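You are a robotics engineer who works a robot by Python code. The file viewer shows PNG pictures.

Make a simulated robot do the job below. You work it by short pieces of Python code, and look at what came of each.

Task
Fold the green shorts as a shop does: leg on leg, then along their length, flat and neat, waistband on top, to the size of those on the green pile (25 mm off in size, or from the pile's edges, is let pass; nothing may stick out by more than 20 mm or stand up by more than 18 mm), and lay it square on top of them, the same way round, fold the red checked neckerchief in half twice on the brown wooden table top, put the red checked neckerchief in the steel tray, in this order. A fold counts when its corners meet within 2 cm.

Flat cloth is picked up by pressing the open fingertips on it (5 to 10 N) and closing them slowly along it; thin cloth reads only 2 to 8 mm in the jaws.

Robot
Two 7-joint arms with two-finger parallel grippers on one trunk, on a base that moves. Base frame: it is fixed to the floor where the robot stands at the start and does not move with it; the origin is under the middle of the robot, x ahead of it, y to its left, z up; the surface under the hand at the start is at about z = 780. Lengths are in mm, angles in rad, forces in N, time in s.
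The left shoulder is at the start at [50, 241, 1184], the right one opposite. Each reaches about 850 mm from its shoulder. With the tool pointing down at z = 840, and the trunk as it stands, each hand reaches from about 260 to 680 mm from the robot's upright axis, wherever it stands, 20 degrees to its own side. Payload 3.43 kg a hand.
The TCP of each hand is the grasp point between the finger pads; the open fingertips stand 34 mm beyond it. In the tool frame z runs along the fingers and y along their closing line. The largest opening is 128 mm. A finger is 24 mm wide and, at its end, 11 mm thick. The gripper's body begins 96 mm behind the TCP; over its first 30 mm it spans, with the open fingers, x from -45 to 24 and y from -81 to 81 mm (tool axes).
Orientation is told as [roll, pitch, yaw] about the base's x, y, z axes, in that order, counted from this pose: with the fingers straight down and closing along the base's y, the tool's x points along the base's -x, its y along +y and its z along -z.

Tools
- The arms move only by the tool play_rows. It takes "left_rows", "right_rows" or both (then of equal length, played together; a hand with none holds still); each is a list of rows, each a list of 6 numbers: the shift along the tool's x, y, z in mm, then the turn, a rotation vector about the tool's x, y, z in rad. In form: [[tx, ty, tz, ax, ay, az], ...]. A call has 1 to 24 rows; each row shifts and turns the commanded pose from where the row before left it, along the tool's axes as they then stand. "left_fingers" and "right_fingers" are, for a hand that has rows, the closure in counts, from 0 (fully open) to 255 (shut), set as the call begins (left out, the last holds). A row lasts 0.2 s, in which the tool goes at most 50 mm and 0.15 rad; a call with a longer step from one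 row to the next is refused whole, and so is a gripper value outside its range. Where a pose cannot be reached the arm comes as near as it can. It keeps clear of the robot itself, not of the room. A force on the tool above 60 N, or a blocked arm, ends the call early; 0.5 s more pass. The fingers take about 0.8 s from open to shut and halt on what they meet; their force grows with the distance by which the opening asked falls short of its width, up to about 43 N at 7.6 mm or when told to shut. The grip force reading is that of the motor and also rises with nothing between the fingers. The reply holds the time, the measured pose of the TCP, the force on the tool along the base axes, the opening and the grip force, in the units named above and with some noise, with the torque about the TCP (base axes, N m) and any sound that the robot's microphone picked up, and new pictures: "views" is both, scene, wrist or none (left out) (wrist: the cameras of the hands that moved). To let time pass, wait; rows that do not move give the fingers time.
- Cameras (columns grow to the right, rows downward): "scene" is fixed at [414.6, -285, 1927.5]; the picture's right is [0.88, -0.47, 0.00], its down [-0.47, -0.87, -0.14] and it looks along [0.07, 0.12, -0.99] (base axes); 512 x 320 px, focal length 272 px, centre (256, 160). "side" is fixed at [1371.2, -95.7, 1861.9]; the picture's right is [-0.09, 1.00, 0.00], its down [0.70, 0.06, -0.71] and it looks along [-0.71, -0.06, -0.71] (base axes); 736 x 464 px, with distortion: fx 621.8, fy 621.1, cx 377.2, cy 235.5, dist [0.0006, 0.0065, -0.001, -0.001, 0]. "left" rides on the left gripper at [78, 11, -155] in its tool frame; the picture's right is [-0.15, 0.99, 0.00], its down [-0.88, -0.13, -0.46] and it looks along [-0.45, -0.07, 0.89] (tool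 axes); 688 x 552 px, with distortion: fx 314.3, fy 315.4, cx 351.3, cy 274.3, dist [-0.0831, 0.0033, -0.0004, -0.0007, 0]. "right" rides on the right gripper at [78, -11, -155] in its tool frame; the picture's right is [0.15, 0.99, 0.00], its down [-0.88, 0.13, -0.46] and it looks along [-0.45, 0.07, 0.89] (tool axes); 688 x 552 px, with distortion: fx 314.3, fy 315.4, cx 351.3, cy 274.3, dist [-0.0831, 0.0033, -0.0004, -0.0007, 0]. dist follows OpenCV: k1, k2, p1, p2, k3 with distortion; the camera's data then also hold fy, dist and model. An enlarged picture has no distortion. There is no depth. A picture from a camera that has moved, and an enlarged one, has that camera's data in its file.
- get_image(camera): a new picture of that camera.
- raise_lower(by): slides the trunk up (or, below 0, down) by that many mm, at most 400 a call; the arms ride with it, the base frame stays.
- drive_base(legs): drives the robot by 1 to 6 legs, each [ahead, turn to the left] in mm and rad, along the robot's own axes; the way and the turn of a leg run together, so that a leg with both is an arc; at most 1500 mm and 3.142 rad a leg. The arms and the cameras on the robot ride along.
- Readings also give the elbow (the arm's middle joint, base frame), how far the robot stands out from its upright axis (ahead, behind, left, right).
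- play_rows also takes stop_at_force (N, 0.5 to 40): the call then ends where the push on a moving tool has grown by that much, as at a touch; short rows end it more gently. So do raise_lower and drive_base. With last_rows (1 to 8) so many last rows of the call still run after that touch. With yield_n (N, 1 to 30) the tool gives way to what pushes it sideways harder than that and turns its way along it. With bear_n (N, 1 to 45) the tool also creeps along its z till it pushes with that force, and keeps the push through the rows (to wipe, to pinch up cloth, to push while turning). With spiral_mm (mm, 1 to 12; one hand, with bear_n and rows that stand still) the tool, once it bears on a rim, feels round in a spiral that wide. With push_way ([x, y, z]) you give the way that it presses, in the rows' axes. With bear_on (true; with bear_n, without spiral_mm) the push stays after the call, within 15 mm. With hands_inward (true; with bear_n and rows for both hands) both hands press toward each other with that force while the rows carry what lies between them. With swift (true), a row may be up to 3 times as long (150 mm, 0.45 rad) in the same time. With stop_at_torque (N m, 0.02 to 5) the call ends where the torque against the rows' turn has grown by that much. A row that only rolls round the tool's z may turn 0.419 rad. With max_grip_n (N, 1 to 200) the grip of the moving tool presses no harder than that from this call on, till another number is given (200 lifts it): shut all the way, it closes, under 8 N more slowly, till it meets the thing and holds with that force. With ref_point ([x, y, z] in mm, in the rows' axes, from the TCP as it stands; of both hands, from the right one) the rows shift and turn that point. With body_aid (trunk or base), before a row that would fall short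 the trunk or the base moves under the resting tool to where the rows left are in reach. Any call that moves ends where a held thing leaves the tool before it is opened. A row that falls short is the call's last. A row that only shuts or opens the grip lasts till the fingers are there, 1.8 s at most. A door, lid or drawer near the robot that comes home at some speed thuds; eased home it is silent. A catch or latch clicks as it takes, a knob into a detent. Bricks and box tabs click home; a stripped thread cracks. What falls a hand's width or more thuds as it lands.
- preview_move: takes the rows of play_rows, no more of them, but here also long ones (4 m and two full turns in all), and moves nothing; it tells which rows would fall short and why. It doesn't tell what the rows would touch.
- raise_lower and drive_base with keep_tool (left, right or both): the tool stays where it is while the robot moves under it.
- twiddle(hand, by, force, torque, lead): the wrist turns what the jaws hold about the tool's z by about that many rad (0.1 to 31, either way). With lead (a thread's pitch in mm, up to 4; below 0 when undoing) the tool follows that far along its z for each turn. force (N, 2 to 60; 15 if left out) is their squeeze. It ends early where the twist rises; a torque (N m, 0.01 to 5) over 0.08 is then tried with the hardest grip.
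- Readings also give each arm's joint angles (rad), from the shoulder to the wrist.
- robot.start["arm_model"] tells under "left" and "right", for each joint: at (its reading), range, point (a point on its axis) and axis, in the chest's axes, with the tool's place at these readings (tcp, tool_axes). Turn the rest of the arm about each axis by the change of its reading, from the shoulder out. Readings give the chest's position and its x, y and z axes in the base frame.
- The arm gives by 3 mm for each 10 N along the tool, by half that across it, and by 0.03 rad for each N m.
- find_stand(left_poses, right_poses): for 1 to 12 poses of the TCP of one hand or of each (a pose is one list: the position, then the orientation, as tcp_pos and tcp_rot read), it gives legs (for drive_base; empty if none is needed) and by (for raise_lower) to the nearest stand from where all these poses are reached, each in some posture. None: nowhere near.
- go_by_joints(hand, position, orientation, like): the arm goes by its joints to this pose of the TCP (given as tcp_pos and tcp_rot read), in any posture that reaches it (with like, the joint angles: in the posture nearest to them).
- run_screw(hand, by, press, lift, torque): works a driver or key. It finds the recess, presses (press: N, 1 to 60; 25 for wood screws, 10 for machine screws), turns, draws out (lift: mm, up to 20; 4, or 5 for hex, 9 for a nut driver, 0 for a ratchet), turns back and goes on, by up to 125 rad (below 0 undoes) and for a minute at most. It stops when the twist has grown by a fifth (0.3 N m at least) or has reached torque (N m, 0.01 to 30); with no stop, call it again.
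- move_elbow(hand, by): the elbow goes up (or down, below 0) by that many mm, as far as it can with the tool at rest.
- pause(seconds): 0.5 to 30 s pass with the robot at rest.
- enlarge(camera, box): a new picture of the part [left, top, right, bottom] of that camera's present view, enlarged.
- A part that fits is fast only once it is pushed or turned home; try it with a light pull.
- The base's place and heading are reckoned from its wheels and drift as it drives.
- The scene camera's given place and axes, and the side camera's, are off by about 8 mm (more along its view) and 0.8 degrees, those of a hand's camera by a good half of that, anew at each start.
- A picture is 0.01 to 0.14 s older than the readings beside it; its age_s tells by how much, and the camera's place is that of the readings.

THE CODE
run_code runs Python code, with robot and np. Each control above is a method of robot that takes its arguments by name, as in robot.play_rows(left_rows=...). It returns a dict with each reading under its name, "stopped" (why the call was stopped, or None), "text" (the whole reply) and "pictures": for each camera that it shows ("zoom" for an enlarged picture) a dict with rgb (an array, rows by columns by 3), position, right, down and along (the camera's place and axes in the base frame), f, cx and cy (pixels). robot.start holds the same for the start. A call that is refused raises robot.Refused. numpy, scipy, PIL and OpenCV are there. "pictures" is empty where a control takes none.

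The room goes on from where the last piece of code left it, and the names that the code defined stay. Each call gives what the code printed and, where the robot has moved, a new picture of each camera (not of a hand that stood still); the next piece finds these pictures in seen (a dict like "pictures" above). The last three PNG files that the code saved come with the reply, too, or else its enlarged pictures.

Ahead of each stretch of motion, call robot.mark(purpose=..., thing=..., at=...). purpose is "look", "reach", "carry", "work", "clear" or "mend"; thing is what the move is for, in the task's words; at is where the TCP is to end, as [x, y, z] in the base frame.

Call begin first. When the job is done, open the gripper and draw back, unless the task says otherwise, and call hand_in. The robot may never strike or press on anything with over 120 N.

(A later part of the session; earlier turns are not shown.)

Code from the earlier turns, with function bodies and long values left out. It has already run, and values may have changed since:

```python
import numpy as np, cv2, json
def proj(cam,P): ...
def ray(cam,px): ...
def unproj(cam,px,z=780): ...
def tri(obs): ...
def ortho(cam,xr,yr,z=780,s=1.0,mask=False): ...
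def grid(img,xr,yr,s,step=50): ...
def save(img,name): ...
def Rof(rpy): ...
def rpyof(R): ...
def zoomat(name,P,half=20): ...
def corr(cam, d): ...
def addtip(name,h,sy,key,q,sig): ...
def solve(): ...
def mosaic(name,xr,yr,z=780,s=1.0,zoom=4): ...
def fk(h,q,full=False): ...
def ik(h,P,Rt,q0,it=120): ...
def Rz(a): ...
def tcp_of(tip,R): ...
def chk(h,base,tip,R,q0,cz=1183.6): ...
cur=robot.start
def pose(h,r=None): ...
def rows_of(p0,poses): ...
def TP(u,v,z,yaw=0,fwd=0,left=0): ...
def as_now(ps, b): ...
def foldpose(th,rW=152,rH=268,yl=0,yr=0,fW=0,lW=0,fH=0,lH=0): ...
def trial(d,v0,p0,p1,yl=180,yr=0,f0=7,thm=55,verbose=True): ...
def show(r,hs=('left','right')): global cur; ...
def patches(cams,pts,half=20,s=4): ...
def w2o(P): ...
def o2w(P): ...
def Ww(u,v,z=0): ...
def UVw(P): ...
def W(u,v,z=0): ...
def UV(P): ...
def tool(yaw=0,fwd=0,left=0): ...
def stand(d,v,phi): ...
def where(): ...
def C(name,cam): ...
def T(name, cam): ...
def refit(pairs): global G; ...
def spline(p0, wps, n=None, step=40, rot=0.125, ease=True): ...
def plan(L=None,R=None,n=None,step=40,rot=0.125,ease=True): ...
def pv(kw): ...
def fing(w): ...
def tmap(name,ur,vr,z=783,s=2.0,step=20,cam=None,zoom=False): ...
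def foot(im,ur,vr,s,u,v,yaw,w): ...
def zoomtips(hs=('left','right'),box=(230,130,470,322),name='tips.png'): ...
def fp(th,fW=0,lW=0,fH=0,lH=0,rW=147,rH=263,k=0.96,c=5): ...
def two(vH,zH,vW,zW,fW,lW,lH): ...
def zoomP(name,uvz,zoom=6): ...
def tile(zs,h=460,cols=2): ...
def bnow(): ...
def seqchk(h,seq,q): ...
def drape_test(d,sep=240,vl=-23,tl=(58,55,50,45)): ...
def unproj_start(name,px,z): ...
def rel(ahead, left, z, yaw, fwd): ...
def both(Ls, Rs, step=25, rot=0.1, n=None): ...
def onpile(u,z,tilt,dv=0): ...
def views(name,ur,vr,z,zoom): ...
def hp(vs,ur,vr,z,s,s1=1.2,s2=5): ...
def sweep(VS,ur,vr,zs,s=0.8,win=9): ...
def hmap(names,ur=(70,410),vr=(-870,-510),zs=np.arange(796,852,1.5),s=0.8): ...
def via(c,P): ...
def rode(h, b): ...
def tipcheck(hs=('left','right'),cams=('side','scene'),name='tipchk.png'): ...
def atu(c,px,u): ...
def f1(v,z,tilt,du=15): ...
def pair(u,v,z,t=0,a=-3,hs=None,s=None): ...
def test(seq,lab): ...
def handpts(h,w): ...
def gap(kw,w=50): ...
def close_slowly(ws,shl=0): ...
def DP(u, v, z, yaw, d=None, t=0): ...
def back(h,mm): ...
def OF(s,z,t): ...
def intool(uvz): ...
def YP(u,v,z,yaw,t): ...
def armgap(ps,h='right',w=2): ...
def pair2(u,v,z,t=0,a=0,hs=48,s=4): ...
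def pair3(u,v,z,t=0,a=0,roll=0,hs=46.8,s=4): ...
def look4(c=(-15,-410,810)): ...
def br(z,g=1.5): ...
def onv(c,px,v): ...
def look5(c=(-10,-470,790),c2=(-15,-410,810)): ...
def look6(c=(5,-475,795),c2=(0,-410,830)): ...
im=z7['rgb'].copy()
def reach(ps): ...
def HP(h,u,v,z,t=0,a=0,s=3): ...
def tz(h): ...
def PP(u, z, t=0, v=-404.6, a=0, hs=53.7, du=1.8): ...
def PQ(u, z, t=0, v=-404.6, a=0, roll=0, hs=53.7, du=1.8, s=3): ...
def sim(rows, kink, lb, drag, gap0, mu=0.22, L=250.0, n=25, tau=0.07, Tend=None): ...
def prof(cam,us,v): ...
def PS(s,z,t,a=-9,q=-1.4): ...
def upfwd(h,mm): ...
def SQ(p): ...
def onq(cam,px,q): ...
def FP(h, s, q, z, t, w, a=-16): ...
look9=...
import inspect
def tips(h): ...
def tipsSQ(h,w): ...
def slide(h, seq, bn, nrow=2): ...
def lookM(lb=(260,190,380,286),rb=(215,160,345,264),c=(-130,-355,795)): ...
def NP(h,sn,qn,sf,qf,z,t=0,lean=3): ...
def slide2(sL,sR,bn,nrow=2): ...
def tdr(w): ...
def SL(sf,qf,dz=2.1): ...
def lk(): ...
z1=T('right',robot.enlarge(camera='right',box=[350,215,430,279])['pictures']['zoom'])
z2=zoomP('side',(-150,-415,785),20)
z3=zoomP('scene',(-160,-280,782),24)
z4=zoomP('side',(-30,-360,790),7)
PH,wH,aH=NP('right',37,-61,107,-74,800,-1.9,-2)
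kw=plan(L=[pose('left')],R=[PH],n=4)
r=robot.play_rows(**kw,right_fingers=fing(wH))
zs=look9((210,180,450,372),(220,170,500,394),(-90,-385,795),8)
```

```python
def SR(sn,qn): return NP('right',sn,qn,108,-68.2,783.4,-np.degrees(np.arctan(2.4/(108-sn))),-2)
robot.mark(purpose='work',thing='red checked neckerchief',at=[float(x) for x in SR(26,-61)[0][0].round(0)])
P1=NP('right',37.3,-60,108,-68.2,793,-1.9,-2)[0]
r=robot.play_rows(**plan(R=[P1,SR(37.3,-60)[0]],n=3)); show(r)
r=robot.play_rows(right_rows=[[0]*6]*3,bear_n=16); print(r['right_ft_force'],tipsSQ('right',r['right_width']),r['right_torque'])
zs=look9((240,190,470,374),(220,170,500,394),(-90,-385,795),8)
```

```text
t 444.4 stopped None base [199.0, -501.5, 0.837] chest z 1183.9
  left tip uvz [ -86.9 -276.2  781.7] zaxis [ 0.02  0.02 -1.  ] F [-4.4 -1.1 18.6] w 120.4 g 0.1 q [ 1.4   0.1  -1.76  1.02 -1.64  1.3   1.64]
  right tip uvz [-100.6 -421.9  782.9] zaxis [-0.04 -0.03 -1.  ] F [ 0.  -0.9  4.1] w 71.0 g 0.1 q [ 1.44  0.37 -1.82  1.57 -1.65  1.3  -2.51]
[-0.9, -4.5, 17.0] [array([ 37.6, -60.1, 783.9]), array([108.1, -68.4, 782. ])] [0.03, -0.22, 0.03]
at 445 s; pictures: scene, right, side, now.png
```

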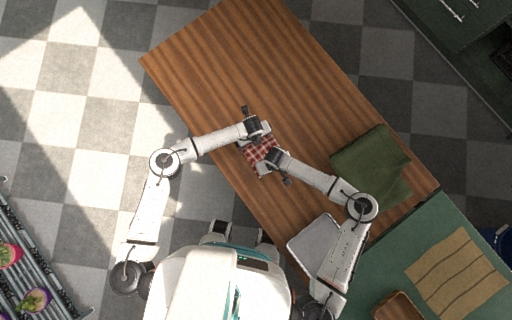

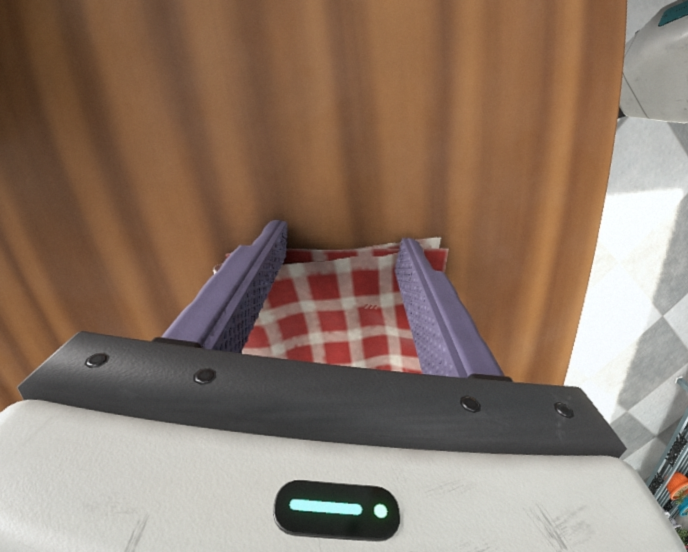

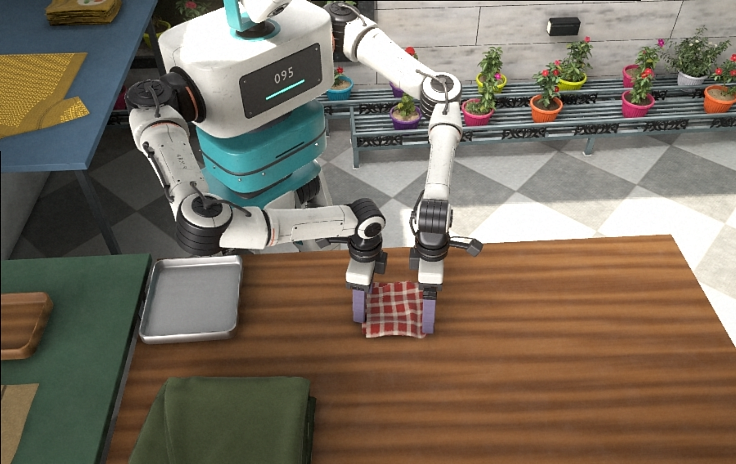

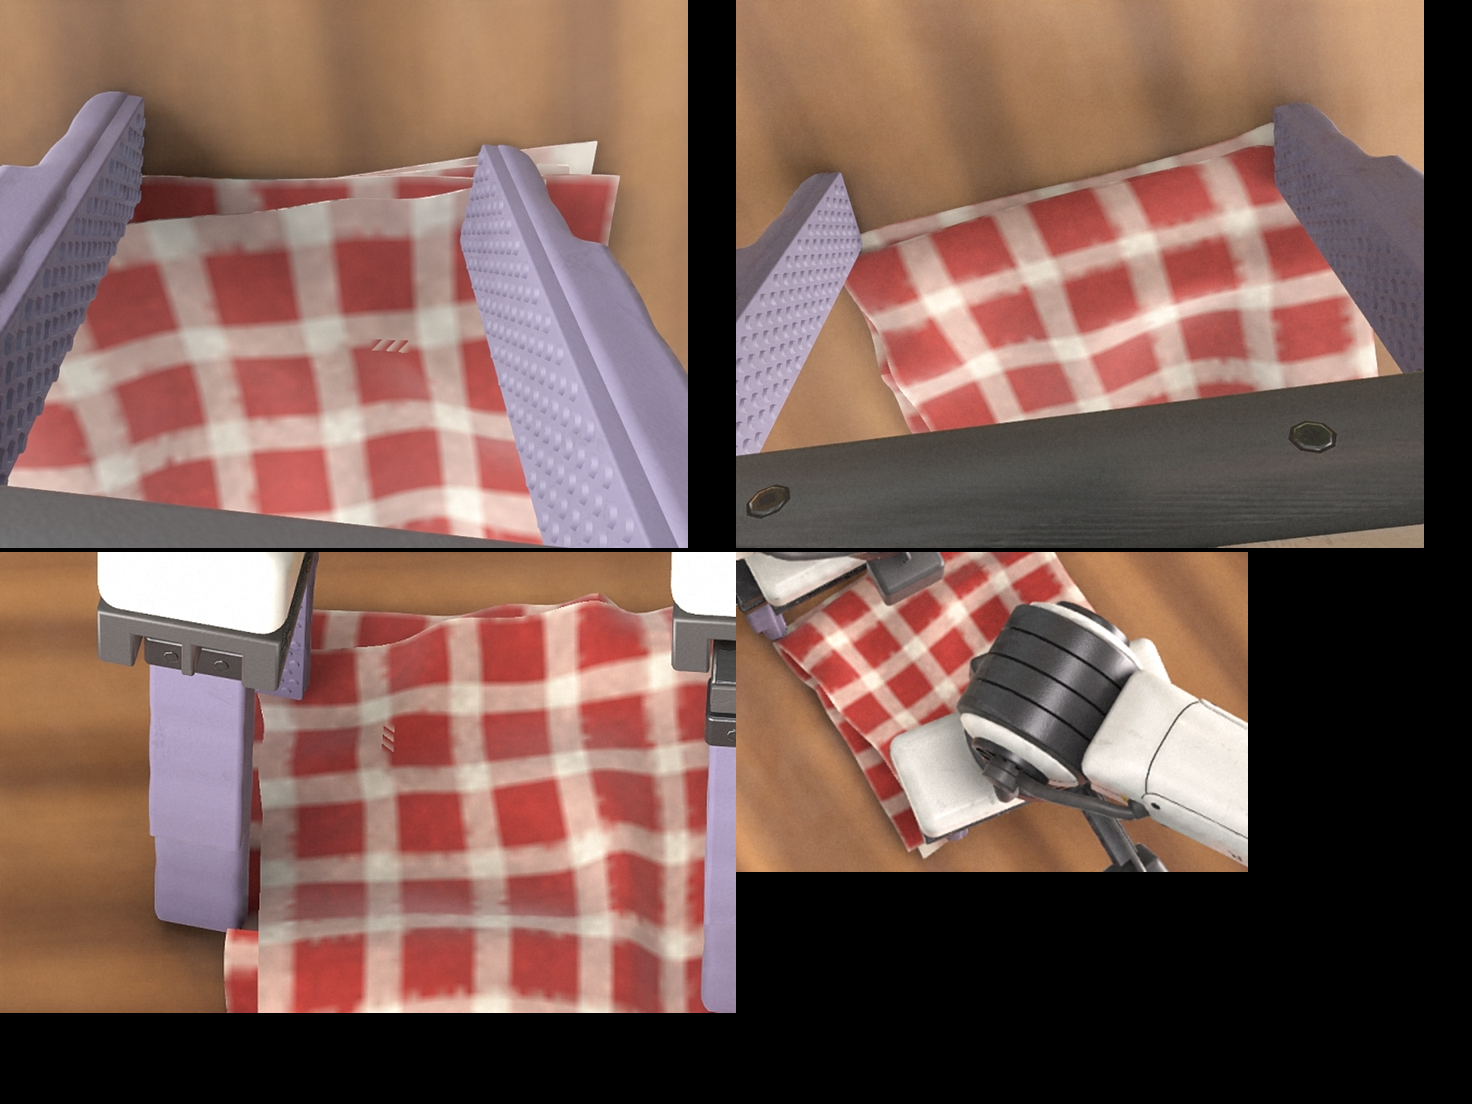

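```python
r=slide('right',[SR(37.3,-60),SR(31.5,-60.5),SR(26,-61)],16)
zs=look9((350,200,470,296),(220,170,500,394),(-90,-385,795),6)
```

```text
t 446.1 stopped None base [199.0, -501.5, 0.837] chest z 1183.9
  left tip uvz [ -86.8 -276.1  781.7] zaxis [ 0.02  0.03 -1.  ] F [-3.9 -0.4 18.5] w 120.4 g 0.1 q [ 1.4   0.1  -1.76  1.02 -1.64  1.3   1.64]
  right tip uvz [-101.5 -420.3  782.1] zaxis [-0.03 -0.03 -1.  ] F [ 2.2 -4.9 16.6] w 76.8 g 0.0 q [ 1.44  0.36 -1.82  1.57 -1.66  1.3  -2.5 ]
    [array([ 33.5, -58.8, 782.7]), array([109.9, -66.9, 781.5])] [0.27, -0.26, -0.11]
t 446.8 stopped None base [199.0, -501.5, 0.837] chest z 1183.9
  left tip uvz [ -86.8 -276.1  781.7] zaxis [ 0.02  0.03 -1.  ] F [-3.9 -0.4 18.4] w 120.4 g 0.1 q [ 1.4   0.1  -1.76  1.02 -1.64  1.3   1.64]
  right tip uvz [-103.7 -420.1  782.1] zaxis [-0.02 -0.03 -1.  ] F [ 4.4 -2.9 14.8] w 82.0 g 0.1 q [ 1.44  0.36 -1.82  1.58 -1.67  1.29 -2.5 ]
    [array([ 28.7, -59.1, 782.8]), array([110.3, -66.9, 781.5])] [0.34, -0.04, -0.1]
at 447 s; pictures: scene, right, side, now.png
```

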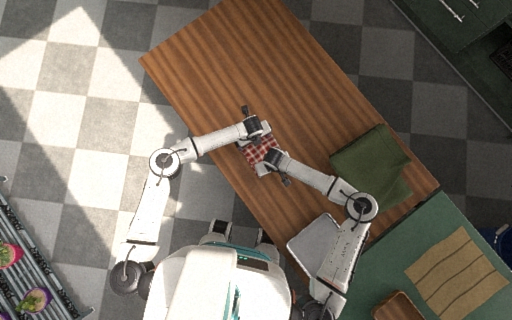

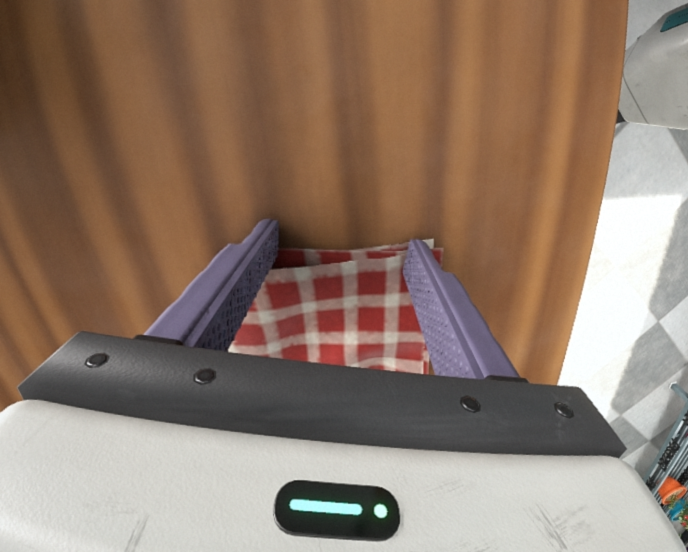

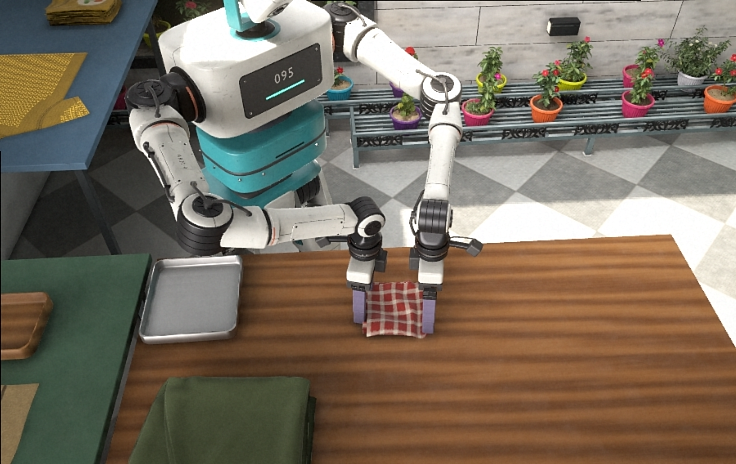

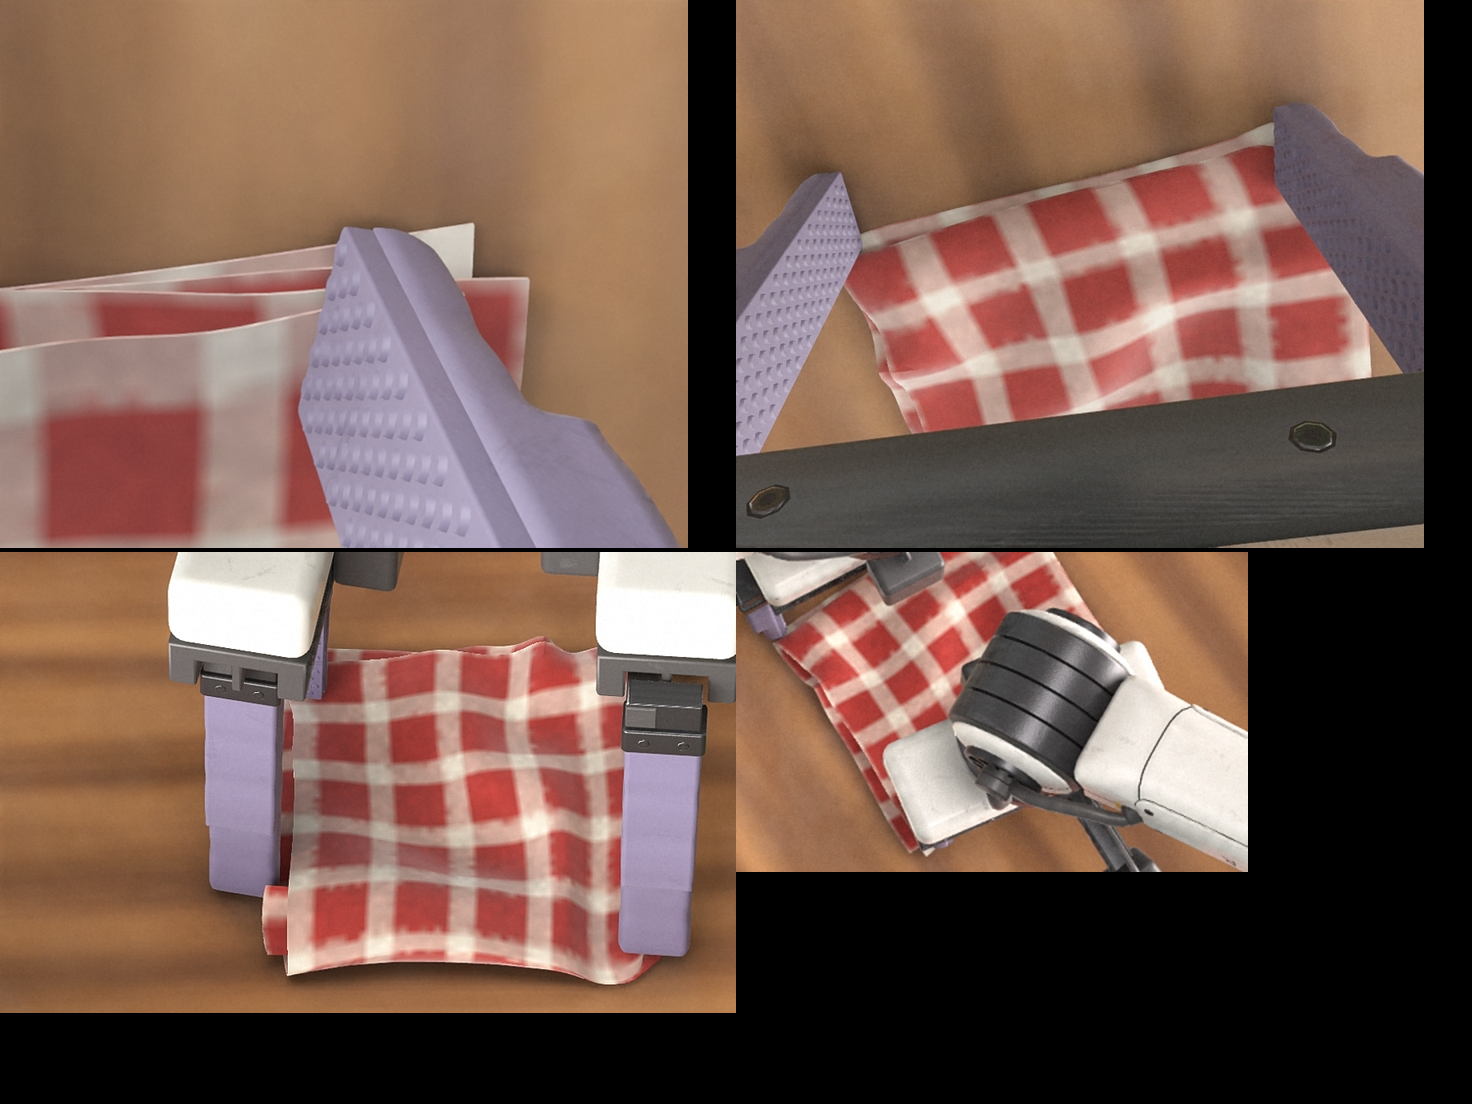

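```python
zt=zoomP('side',(-137,-793,790),4.2); zc=zoomP('scene',(-137,-793,790),4.2)
save(tile([br(zt,1.1),br(zc,1.2)]),'a.png')
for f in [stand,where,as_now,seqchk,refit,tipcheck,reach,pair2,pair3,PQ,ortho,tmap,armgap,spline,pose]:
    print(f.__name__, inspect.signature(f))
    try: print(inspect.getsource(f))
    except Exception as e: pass
print({h:[j['range'] for j in robot.start['arm_model'][h]['joints']] if 'joints' in robot.start['arm_model'][h] else list(robot.start['arm_model'][h].keys()) for h in('left','right')})
print(r["right joints allow a turn about the tool's z of"],r["left joints allow a turn about the tool's z of"],r['stands out'])
```

```text
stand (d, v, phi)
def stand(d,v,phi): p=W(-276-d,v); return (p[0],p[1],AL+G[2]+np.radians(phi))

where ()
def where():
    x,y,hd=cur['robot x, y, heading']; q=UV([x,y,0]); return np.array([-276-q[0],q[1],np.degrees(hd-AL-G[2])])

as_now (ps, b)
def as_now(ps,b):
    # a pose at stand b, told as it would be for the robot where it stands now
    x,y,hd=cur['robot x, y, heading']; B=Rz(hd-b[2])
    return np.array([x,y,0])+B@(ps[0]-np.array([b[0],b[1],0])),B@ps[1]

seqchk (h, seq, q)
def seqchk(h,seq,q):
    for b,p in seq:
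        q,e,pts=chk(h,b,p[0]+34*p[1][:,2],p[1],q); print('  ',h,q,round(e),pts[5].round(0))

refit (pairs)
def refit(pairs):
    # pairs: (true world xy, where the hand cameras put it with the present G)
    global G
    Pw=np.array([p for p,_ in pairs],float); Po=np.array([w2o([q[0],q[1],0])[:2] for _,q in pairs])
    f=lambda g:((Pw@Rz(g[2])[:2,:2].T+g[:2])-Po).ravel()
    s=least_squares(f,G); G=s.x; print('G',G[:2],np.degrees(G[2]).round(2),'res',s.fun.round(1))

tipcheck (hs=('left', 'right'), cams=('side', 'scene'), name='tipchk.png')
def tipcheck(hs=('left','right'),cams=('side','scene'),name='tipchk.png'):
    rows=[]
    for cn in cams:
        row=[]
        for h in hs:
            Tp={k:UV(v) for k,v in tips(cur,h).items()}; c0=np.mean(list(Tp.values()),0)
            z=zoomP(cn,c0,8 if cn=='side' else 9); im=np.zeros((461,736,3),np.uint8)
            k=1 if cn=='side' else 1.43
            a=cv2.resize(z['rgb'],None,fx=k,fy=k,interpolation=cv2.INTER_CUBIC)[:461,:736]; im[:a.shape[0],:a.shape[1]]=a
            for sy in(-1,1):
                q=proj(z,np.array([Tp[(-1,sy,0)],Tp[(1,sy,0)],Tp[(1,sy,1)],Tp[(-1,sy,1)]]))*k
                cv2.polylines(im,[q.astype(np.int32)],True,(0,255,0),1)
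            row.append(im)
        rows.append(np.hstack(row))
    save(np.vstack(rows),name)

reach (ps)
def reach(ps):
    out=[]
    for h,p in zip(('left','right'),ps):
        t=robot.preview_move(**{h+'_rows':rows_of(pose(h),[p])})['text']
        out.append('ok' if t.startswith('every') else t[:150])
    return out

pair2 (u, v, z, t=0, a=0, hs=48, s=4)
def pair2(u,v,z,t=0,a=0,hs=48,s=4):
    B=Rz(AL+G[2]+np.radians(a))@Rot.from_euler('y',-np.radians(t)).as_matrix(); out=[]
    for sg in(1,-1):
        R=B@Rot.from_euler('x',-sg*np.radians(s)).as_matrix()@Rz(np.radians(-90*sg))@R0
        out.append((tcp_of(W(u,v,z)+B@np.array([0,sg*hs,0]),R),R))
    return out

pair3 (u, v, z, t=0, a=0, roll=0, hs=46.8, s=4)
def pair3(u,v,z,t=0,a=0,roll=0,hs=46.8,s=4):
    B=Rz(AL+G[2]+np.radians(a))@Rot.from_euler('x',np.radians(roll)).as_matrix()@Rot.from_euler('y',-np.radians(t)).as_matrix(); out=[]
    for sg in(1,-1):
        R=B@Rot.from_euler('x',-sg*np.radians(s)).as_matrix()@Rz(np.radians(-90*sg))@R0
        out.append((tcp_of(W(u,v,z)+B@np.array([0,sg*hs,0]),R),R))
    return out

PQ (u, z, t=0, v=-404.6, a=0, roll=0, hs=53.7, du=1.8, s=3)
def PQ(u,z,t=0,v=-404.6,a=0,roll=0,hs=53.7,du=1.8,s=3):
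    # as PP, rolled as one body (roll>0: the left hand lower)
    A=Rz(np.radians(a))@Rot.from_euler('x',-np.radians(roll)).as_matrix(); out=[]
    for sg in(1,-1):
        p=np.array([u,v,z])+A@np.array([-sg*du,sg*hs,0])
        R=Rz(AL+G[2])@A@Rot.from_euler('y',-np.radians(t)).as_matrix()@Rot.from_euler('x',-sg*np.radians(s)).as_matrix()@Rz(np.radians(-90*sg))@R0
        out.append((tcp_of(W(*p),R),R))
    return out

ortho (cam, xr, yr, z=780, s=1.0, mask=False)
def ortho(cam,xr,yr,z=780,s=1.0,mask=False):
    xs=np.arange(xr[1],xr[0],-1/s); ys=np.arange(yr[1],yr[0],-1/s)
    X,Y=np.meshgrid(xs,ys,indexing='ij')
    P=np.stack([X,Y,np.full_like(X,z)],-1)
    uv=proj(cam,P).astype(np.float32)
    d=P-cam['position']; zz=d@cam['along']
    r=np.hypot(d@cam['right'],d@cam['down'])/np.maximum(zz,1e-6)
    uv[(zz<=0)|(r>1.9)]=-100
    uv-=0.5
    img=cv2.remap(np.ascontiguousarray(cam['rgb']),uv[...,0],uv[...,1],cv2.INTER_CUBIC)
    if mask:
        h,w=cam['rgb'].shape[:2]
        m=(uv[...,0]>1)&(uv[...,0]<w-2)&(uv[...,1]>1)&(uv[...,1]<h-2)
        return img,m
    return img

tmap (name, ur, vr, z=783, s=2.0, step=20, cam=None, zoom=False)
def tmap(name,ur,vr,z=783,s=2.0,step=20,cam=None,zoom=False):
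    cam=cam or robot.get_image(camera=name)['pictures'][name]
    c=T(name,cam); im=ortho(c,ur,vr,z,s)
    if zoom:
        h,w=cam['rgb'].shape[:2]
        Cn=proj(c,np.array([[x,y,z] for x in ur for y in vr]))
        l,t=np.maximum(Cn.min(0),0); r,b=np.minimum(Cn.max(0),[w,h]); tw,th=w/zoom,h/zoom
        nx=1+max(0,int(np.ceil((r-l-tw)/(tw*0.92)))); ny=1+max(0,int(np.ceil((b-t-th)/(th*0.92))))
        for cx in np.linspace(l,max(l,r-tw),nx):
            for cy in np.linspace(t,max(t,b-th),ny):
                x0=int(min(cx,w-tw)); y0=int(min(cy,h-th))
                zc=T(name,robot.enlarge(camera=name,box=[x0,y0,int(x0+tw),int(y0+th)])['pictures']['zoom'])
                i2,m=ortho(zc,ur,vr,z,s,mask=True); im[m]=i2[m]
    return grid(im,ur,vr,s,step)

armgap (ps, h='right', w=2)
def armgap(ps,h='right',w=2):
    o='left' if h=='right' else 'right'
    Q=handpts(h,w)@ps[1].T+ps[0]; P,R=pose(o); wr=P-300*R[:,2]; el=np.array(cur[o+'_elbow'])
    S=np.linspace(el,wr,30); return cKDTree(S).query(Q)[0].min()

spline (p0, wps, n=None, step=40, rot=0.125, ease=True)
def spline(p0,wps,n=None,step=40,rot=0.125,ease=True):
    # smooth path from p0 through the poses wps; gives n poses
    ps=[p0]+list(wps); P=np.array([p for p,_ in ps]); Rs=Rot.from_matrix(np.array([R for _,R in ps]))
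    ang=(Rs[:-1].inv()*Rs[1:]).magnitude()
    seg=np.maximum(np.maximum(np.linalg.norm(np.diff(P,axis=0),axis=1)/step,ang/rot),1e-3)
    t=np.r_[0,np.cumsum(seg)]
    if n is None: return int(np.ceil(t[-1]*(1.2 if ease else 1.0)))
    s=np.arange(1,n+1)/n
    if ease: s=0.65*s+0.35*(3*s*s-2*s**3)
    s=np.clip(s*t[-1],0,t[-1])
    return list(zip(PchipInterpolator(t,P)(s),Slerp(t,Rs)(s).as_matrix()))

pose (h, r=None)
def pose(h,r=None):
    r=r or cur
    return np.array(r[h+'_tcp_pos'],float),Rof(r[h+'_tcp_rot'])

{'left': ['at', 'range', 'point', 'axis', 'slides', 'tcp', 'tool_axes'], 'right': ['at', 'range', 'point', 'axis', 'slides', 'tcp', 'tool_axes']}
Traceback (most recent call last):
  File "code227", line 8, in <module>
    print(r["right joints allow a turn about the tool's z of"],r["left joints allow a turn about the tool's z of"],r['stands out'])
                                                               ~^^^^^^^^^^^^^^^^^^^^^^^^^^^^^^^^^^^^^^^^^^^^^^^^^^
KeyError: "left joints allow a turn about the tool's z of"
at 447 s; pictures: a.png
```

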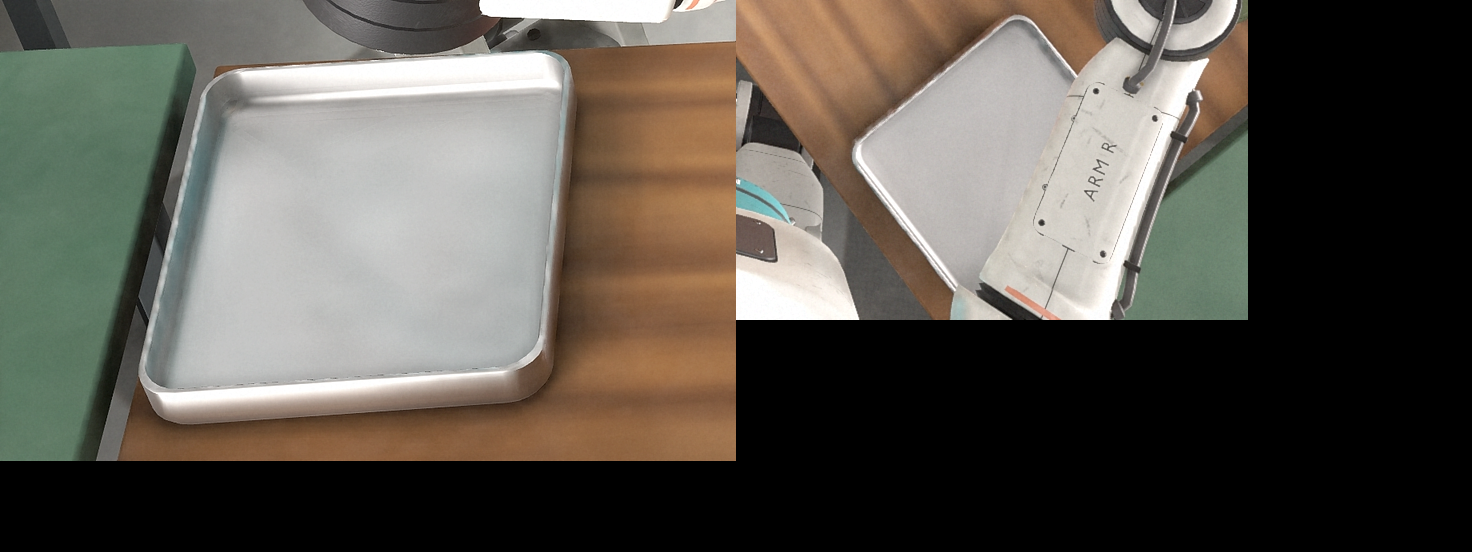

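```python
print(robot.start['arm_model']['right']['range'])
for n,px in dict(nl=(203,85),nr=(573,65),fl=(140,380),fr=(545,355),near=(390,61),far=(350,380),left=(169,230),right=(562,210)).items():
    print(n,unproj(zt,px,807).round(1))
def PAIR(u,v,z,a,hs,lean=0,t=0,da=(0,0),ds=(0,0)):
    out=[]
    for h,sg,d_,s_ in(('left',1,da[0],ds[0]),('right',-1,da[1],ds[1])):
        p=np.array([u,v,z])+Rz(np.radians(a))@np.array([s_,sg*hs,0]); out.append(HP(h,p[0],p[1],p[2],t,a+d_,lean))
    return out
print(where())
for phi in(5,-10,-20,-30):
    b=stand(209,-658,phi); print('phi',phi)
    for z in(900,784):
        ps=PAIR(-137,-793,z,-89.2,60,1)
        print('  ',z,reach([as_now(p,b) for p in ps]))
    for h,p in zip(('left','right'),ps):
        seqchk(h,[(b,p)],np.array(cur[h+'_joint angles']))
```

```text
[[-1.15192, 2.96706], [-0.40143, 2.56563], [-2.56563, 2.56563], [0.03491, 2.51327], [-2.86234, 2.86234], [-2.00713, 2.00713], [-3.00197, 3.00197]]
nl [-233.3 -894.2  807. ]
nr [-235.5 -693.8  807. ]
fl [ -36. -888.  807.]
fr [ -38.6 -690.2  807. ]
near [-244.9 -794.8  807. ]
far [ -29.4 -784.7  807. ]
left [-131.4 -892.6  807. ]
right [-131.9 -690.4  807. ]
[ 209.15 -658.24   40.46]
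phi 5
   900 ['left hand would fall short: row 1 (row 1: the arm would meet the other arm; short by 214.0 mm and 0.576 rad; no clear posture reaches the last pose fr', 'ok']
   784 ['left hand would fall short: row 1 (row 1: the arm would meet the other arm; short by 196.0 mm and 0.593 rad; no clear posture reaches the last pose fr', 'ok']
   left [ 1.36 -0.36 -1.78  1.   -1.64  1.35  1.31] 0 [ 399. -170. -130.]
   right [ 1.4   0.79 -1.95  2.36 -2.04  1.32 -1.41] 0 [ 270. -160. -130.]
phi -10
   900 ['left hand would fall short: row 1 (row 1: the arm would meet the other arm; short by 119.0 mm and 0.297 rad; the last pose is in reach with the trunk ', 'ok']
   784 ['left hand would fall short: row 1 (row 1: the arm would meet the other arm; short by 93.0 mm and 0.297 rad; the last pose is in reach with the trunk m', 'ok']
   left [ 1.41 -0.   -1.79  1.35 -1.67  1.32  1.57] 0 [ 430.  -60. -130.]
   right [ 1.42  0.5  -1.89  2.16 -1.93  1.32 -1.61] 0 [ 303.  -85. -130.]
phi -20
   900 ['left hand would fall short: row 1 (row 1: the arm would meet the other arm; short by 70.0 mm and 0.14 rad; the last pose is in reach with the trunk mo', 'ok']
   784 ['ok', 'ok']
   left [ 1.43  0.23 -1.8   1.55 -1.69  1.3   1.71] 0 [ 434.   15. -130.]
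   right [ 1.42  0.32 -1.87  2.01 -1.87  1.32 -1.75] 0 [ 313.  -31. -130.]
phi -30
   900 ['ok', 'ok']
   784 ['ok', 'ok']
   left [ 1.44  0.46 -1.83  1.74 -1.73  1.28  1.85] 0 [ 424.   90. -130.]
   right [ 1.41  0.14 -1.85  1.87 -1.83  1.33 -1.89] 0 [ 313.   24. -130.]
at 447 s; pictures: scene, side
```

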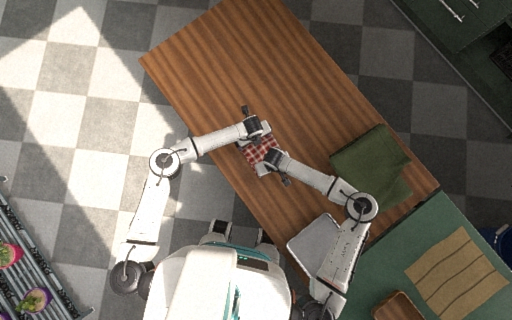

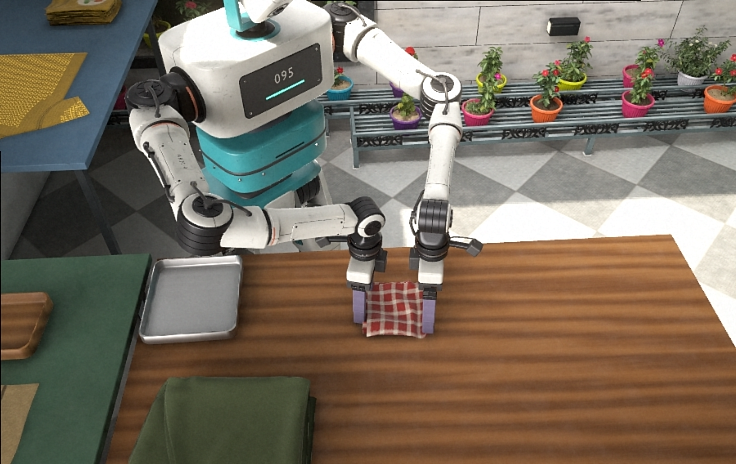

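```python
za=zoomP('scene',(-400,-660,150),3); zb=zoomP('side',(-400,-760,300),3)
R_=T('right',robot.get_image(camera='right')['pictures']['right'])
im=cv2.resize(br(za,1.5),None,fx=1.43,fy=1.43)
for rad in(250,300,350):
    th=np.linspace(0,2*np.pi,90); P=np.c_[-485+rad*np.cos(th),-658+rad*np.sin(th),np.full(90,120)]
    cv2.polylines(im,[(proj(za,P)*1.43).astype(np.int32)],True,(255,0,0),1)
for zz,c in((0,(0,255,0)),(120,(255,255,0))):
    P=np.array([[-276,-300,zz],[-276,-900,zz],[0,-900,zz]]); cv2.polylines(im,[(proj(za,P)*1.43).astype(np.int32)],False,c,1)
save(tile([im,br(zb,1.4),br(R_,1.2)]),'a.png'); print(cur['stands out'])
```

```text
Traceback (most recent call last):
  File "code229", line 3, in <module>
    im=cv2.resize(br(za,1.5),None,fx=1.43,fy=1.43)
cv2.error: OpenCV(4.12.0) :-1: error: (-5:Bad argument) in function 'resize'
> Overload resolution failed:
>  - src is not a numpy array, neither a scalar
>  - Expected Ptr<cv::UMat> for argument 'src'
at 447 s; pictures: 1933_zoom.png, 1935_zoom.png
```

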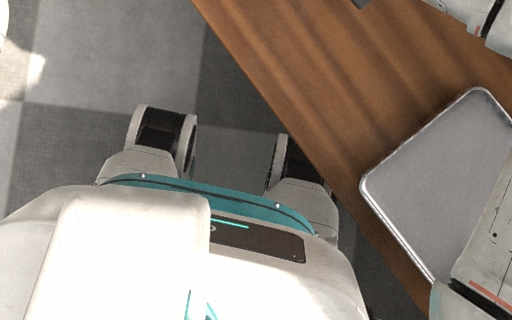

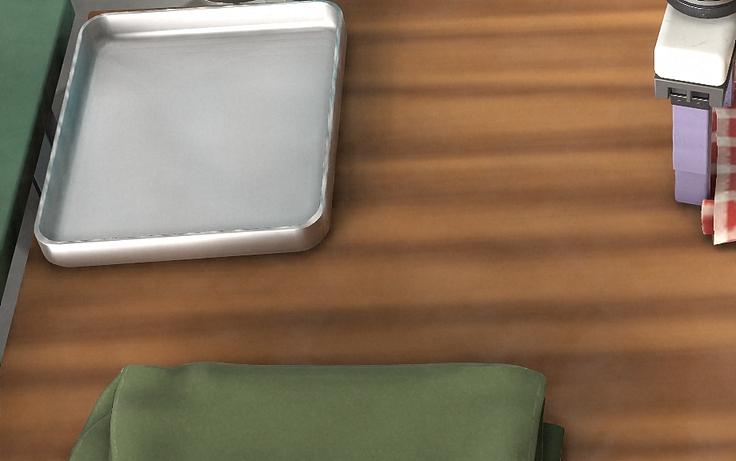

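```python
for px in[(140,108),(195,120),(278,137),(330,190)]:
    print(px,[(unproj(za,px,z)[:2]-np.array([-485,-658])).round(0) for z in(100,250)],[round(np.linalg.norm(unproj(za,px,z)[:2]-np.array([-485,-658]))) for z in(100,250)])
zb=zoomP('side',(-330,-880,700),4); zc=zoomP('scene',(-330,-880,500),3)
zr=T('right',robot.enlarge(camera='right',box=[488,0,688,160])['pictures']['zoom'])
save(tile([br(zb,1.5),br(zc,1.6),br(R_,1.2),br(zr,1.3)]),'a.png'); print(cur['stands out'])
```

```text
(140, 108) [array([-55., 242.]), array([-29., 236.])] [248, 238]
(195, 120) [array([ 26., 148.]), array([ 46., 150.])] [150, 157]
(278, 137) [array([148.,  10.]), array([158.,  23.])] [149, 160]
(330, 190) [array([ 170., -146.]), array([ 178., -120.])] [224, 215]
[630.0, 280.0, 320.0, 400.0]
at 447 s; pictures: a.png
```

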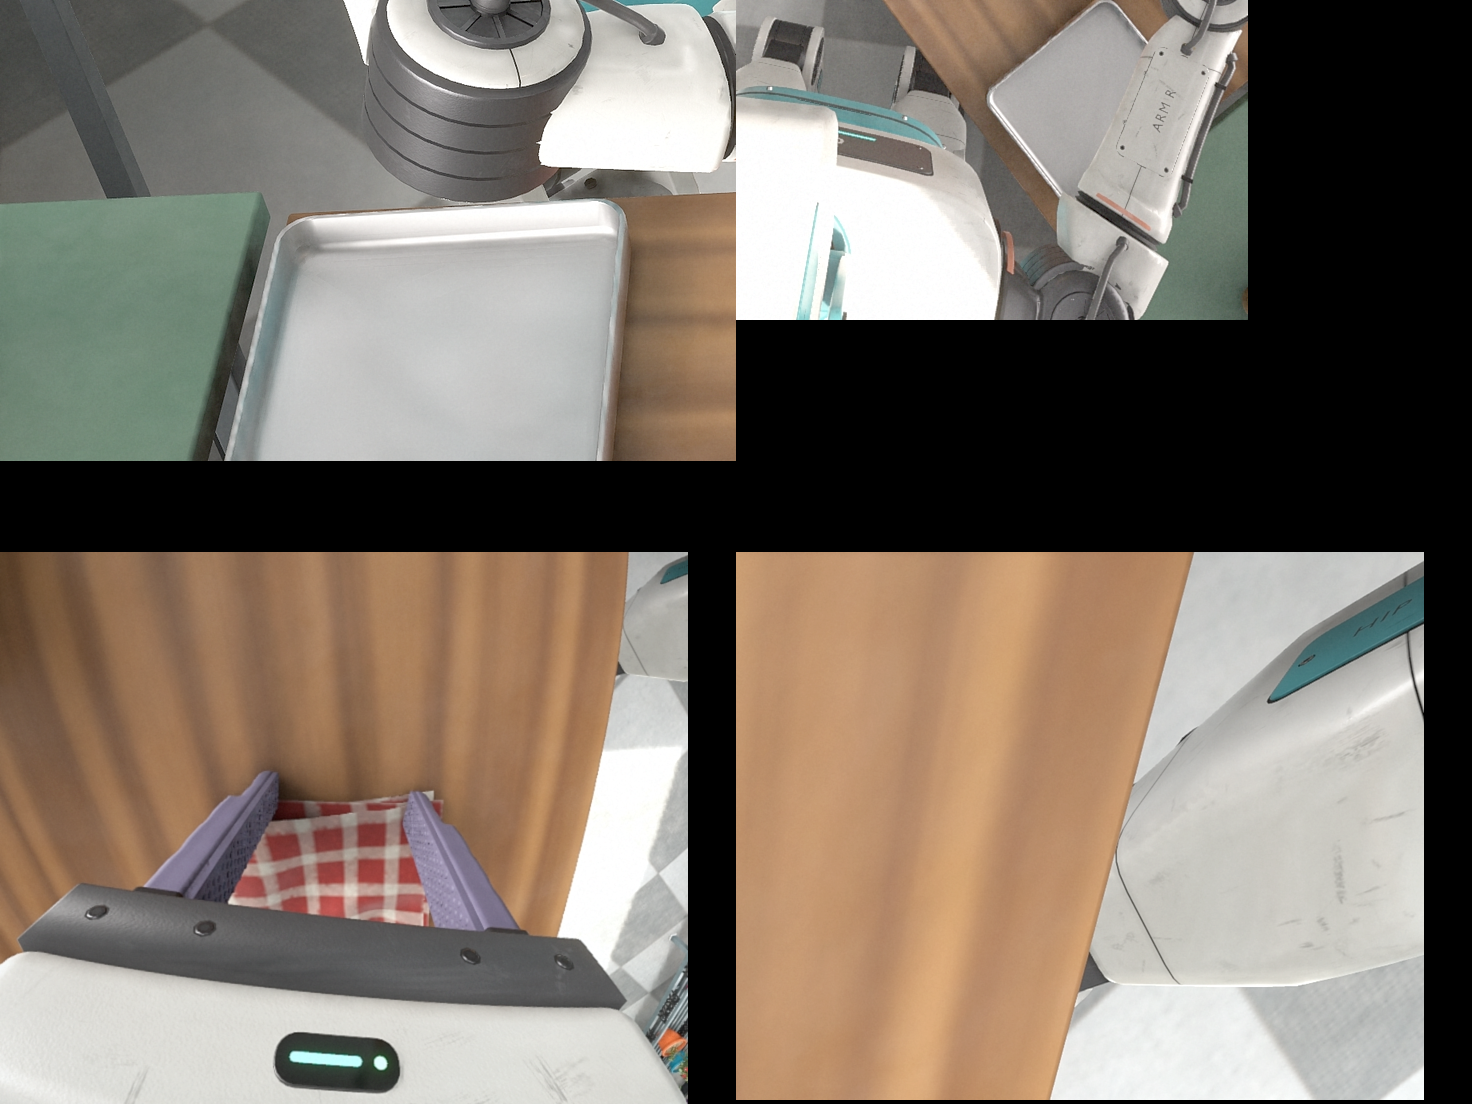

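```python
HL=NP('left',14,56,84,61,808,0,3); HR=NP('right',30,-52,100,-47,808,0,3)
robot.mark(purpose='clear',thing='red checked neckerchief',at=[float(x) for x in HL[0][0].round(0)])
up=lambda h,dz:(pose(h)[0]+np.array([0,0,dz]),pose(h)[1])
kw={h+'_rows':rows_of(pose(h),[up(h,10),up(h,22),up(h,28)]) for h in('left','right')}
r=robot.play_rows(**kw); show(r)
kw=plan(L=[HL[0]],R=[HR[0]],n=4); print(pv(kw),gap(kw,80))
robot.mark(purpose='reach',thing='red checked neckerchief',at=[float(x) for x in HL[0][0].round(0)])
r=robot.play_rows(**kw,left_fingers=fing(70),right_fingers=fing(70)); show(r)
for h in('left','right'): print(tipsSQ(h,r[h+'_width']))
zs=look9((200,160,480,384),(220,160,500,384),(-90,-355,795),6)
```

```text
t 448.4 stopped None base [199.0, -501.5, 0.837] chest z 1183.8
  left tip uvz [ -86.7 -275.8  800.5] zaxis [ 0.03  0.02 -1.  ] F [-1.7 -0.3  0.3] w 120.4 g 0.0 q [ 1.44  0.13 -1.75  1.09 -1.63  1.32  1.67]
  right tip uvz [-106.5 -420.9  802.6] zaxis [-0.04 -0.03 -1.  ] F [ 1.5 -1.1  0.7] w 82.0 g 0.0 q [ 1.47  0.38 -1.79  1.61 -1.62  1.33 -2.51]
preview 4 rows 7.4 0.053 every row is in reach
True [36. 37. 33. 31.]
t 450.4 stopped None base [199.0, -501.5, 0.837] chest z 1183.8
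  left tip uvz [-104.1 -296.7  808.1] zaxis [-0.   -0.05 -1.  ] F [-0.8  0.8  1.2] w 69.4 g 0.1 q [ 1.44  0.17 -1.71  1.16 -1.58  1.35  1.77]
  right tip uvz [-106.4 -406.4  809.4] zaxis [ 0.01  0.05 -1.  ] F [ 1.3 -1.3 -0.4] w 70.0 g 0.0 q [ 1.49  0.39 -1.8   1.68 -1.71  1.28 -2.6 ]
[array([ 15.2,  56.2, 808.1]), array([ 84.4,  61.4, 808.2])]
[array([ 29.8, -52.5, 809.3]), array([ 99.6, -47.4, 809.6])]
at 450 s; pictures: scene, right, left, side, now.png
```

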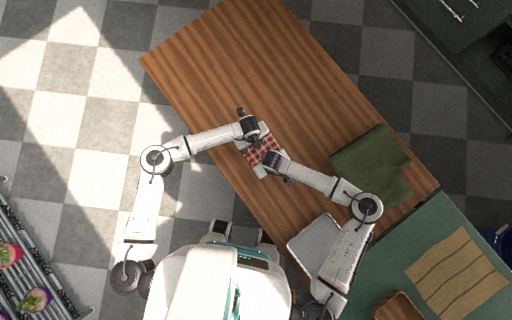

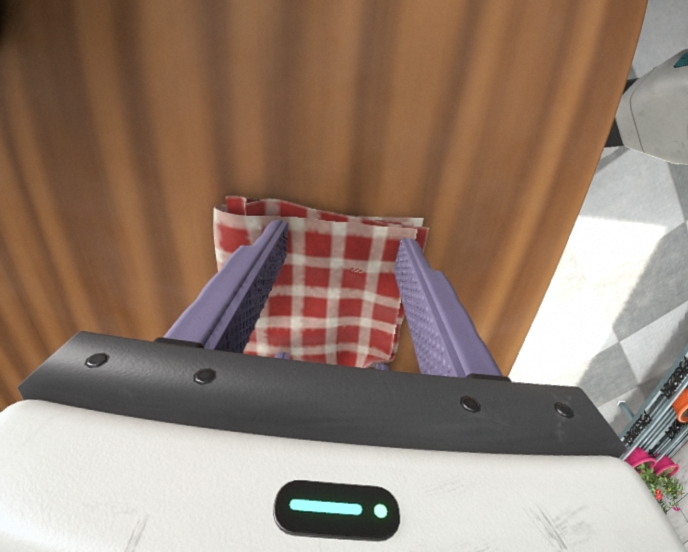

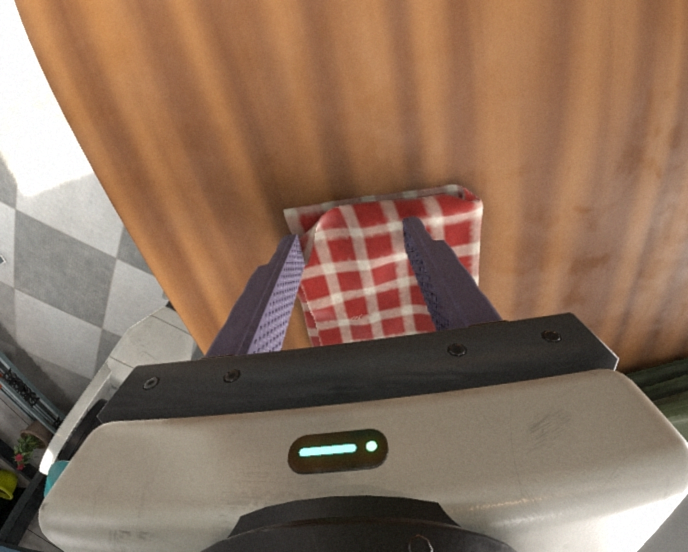

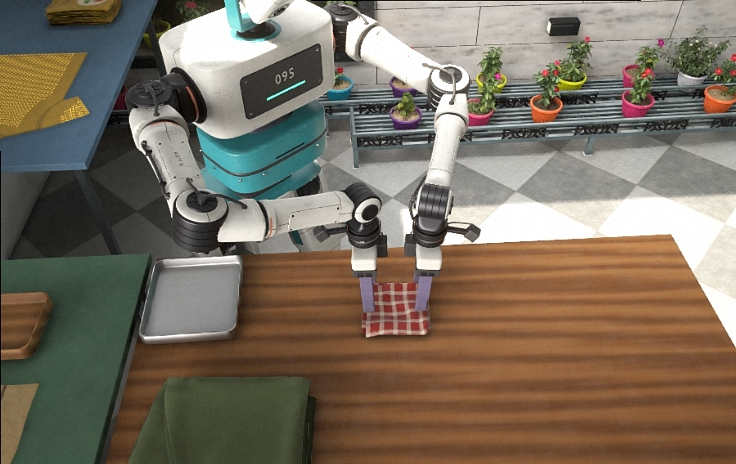

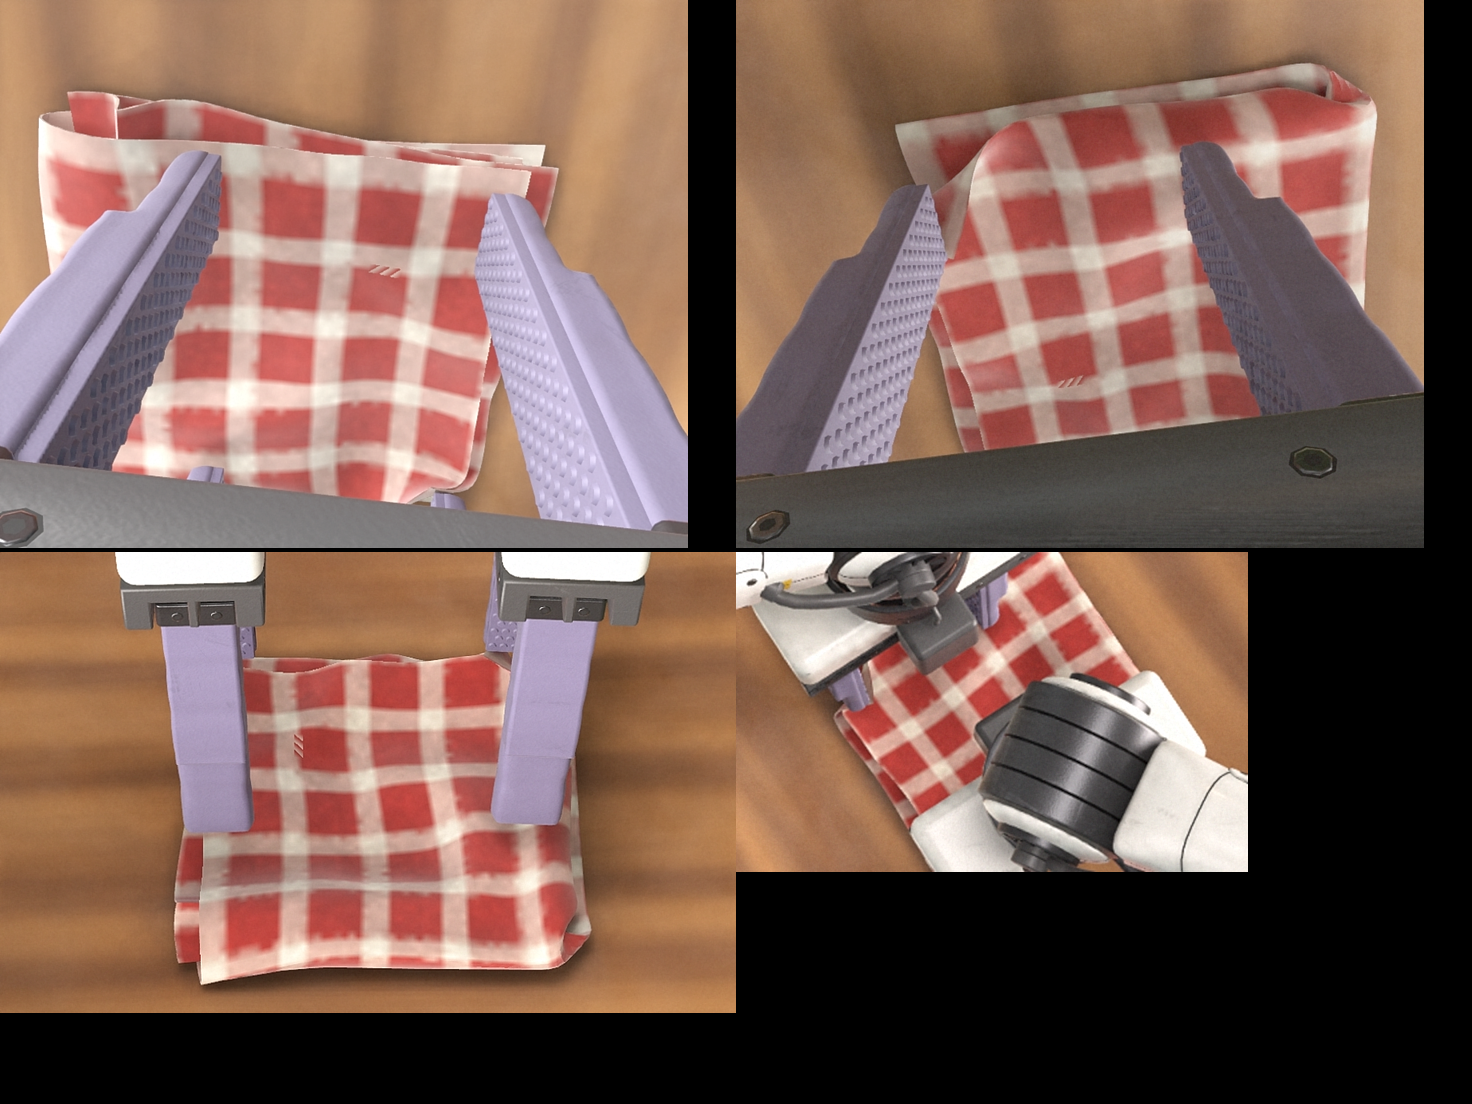

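```python
z1=T('left',robot.enlarge(camera='left',box=[260,190,370,278])['pictures']['zoom'])
z2=T('right',robot.enlarge(camera='right',box=[330,315,410,379])['pictures']['zoom'])
z3=zoomP('scene',(-150,-295,790),24); z4=zoomP('side',(-145,-300,795),20)
save(tile([br(z1,1.5),br(z2,1.3),br(z3,1.3),br(z4,1.3)]),'a.png')
for n,px in dict(NL=(545,146),NR=(518,160),FR=(558,168),FL=(530,171)).items():
    print(n,[SQ(unproj(zs[0],px,z)) for z in (780.5,784,788)])
print('Mn',SQ(unproj(zs[1],(895-736,125),780.5)))
```

```text
NL [array([ 13. , -70.2, 780.5]), array([ 14. , -71.2, 784. ]), array([ 15.2, -72.4, 788. ])]
NR [array([ 19.3, -64.3, 780.5]), array([ 20.3, -65.4, 784. ]), array([ 21.3, -66.7, 788. ])]
FR [array([  7. , -64.6, 780.5]), array([  8.1, -65.7, 784. ]), array([  9.4, -67. , 788. ])]
FL [array([ 14.7, -61.8, 780.5]), array([ 15.8, -63. , 784. ]), array([ 16.9, -64.3, 788. ])]
Mn [  2.2  74.9 780.5]
at 450 s; pictures: a.png
```

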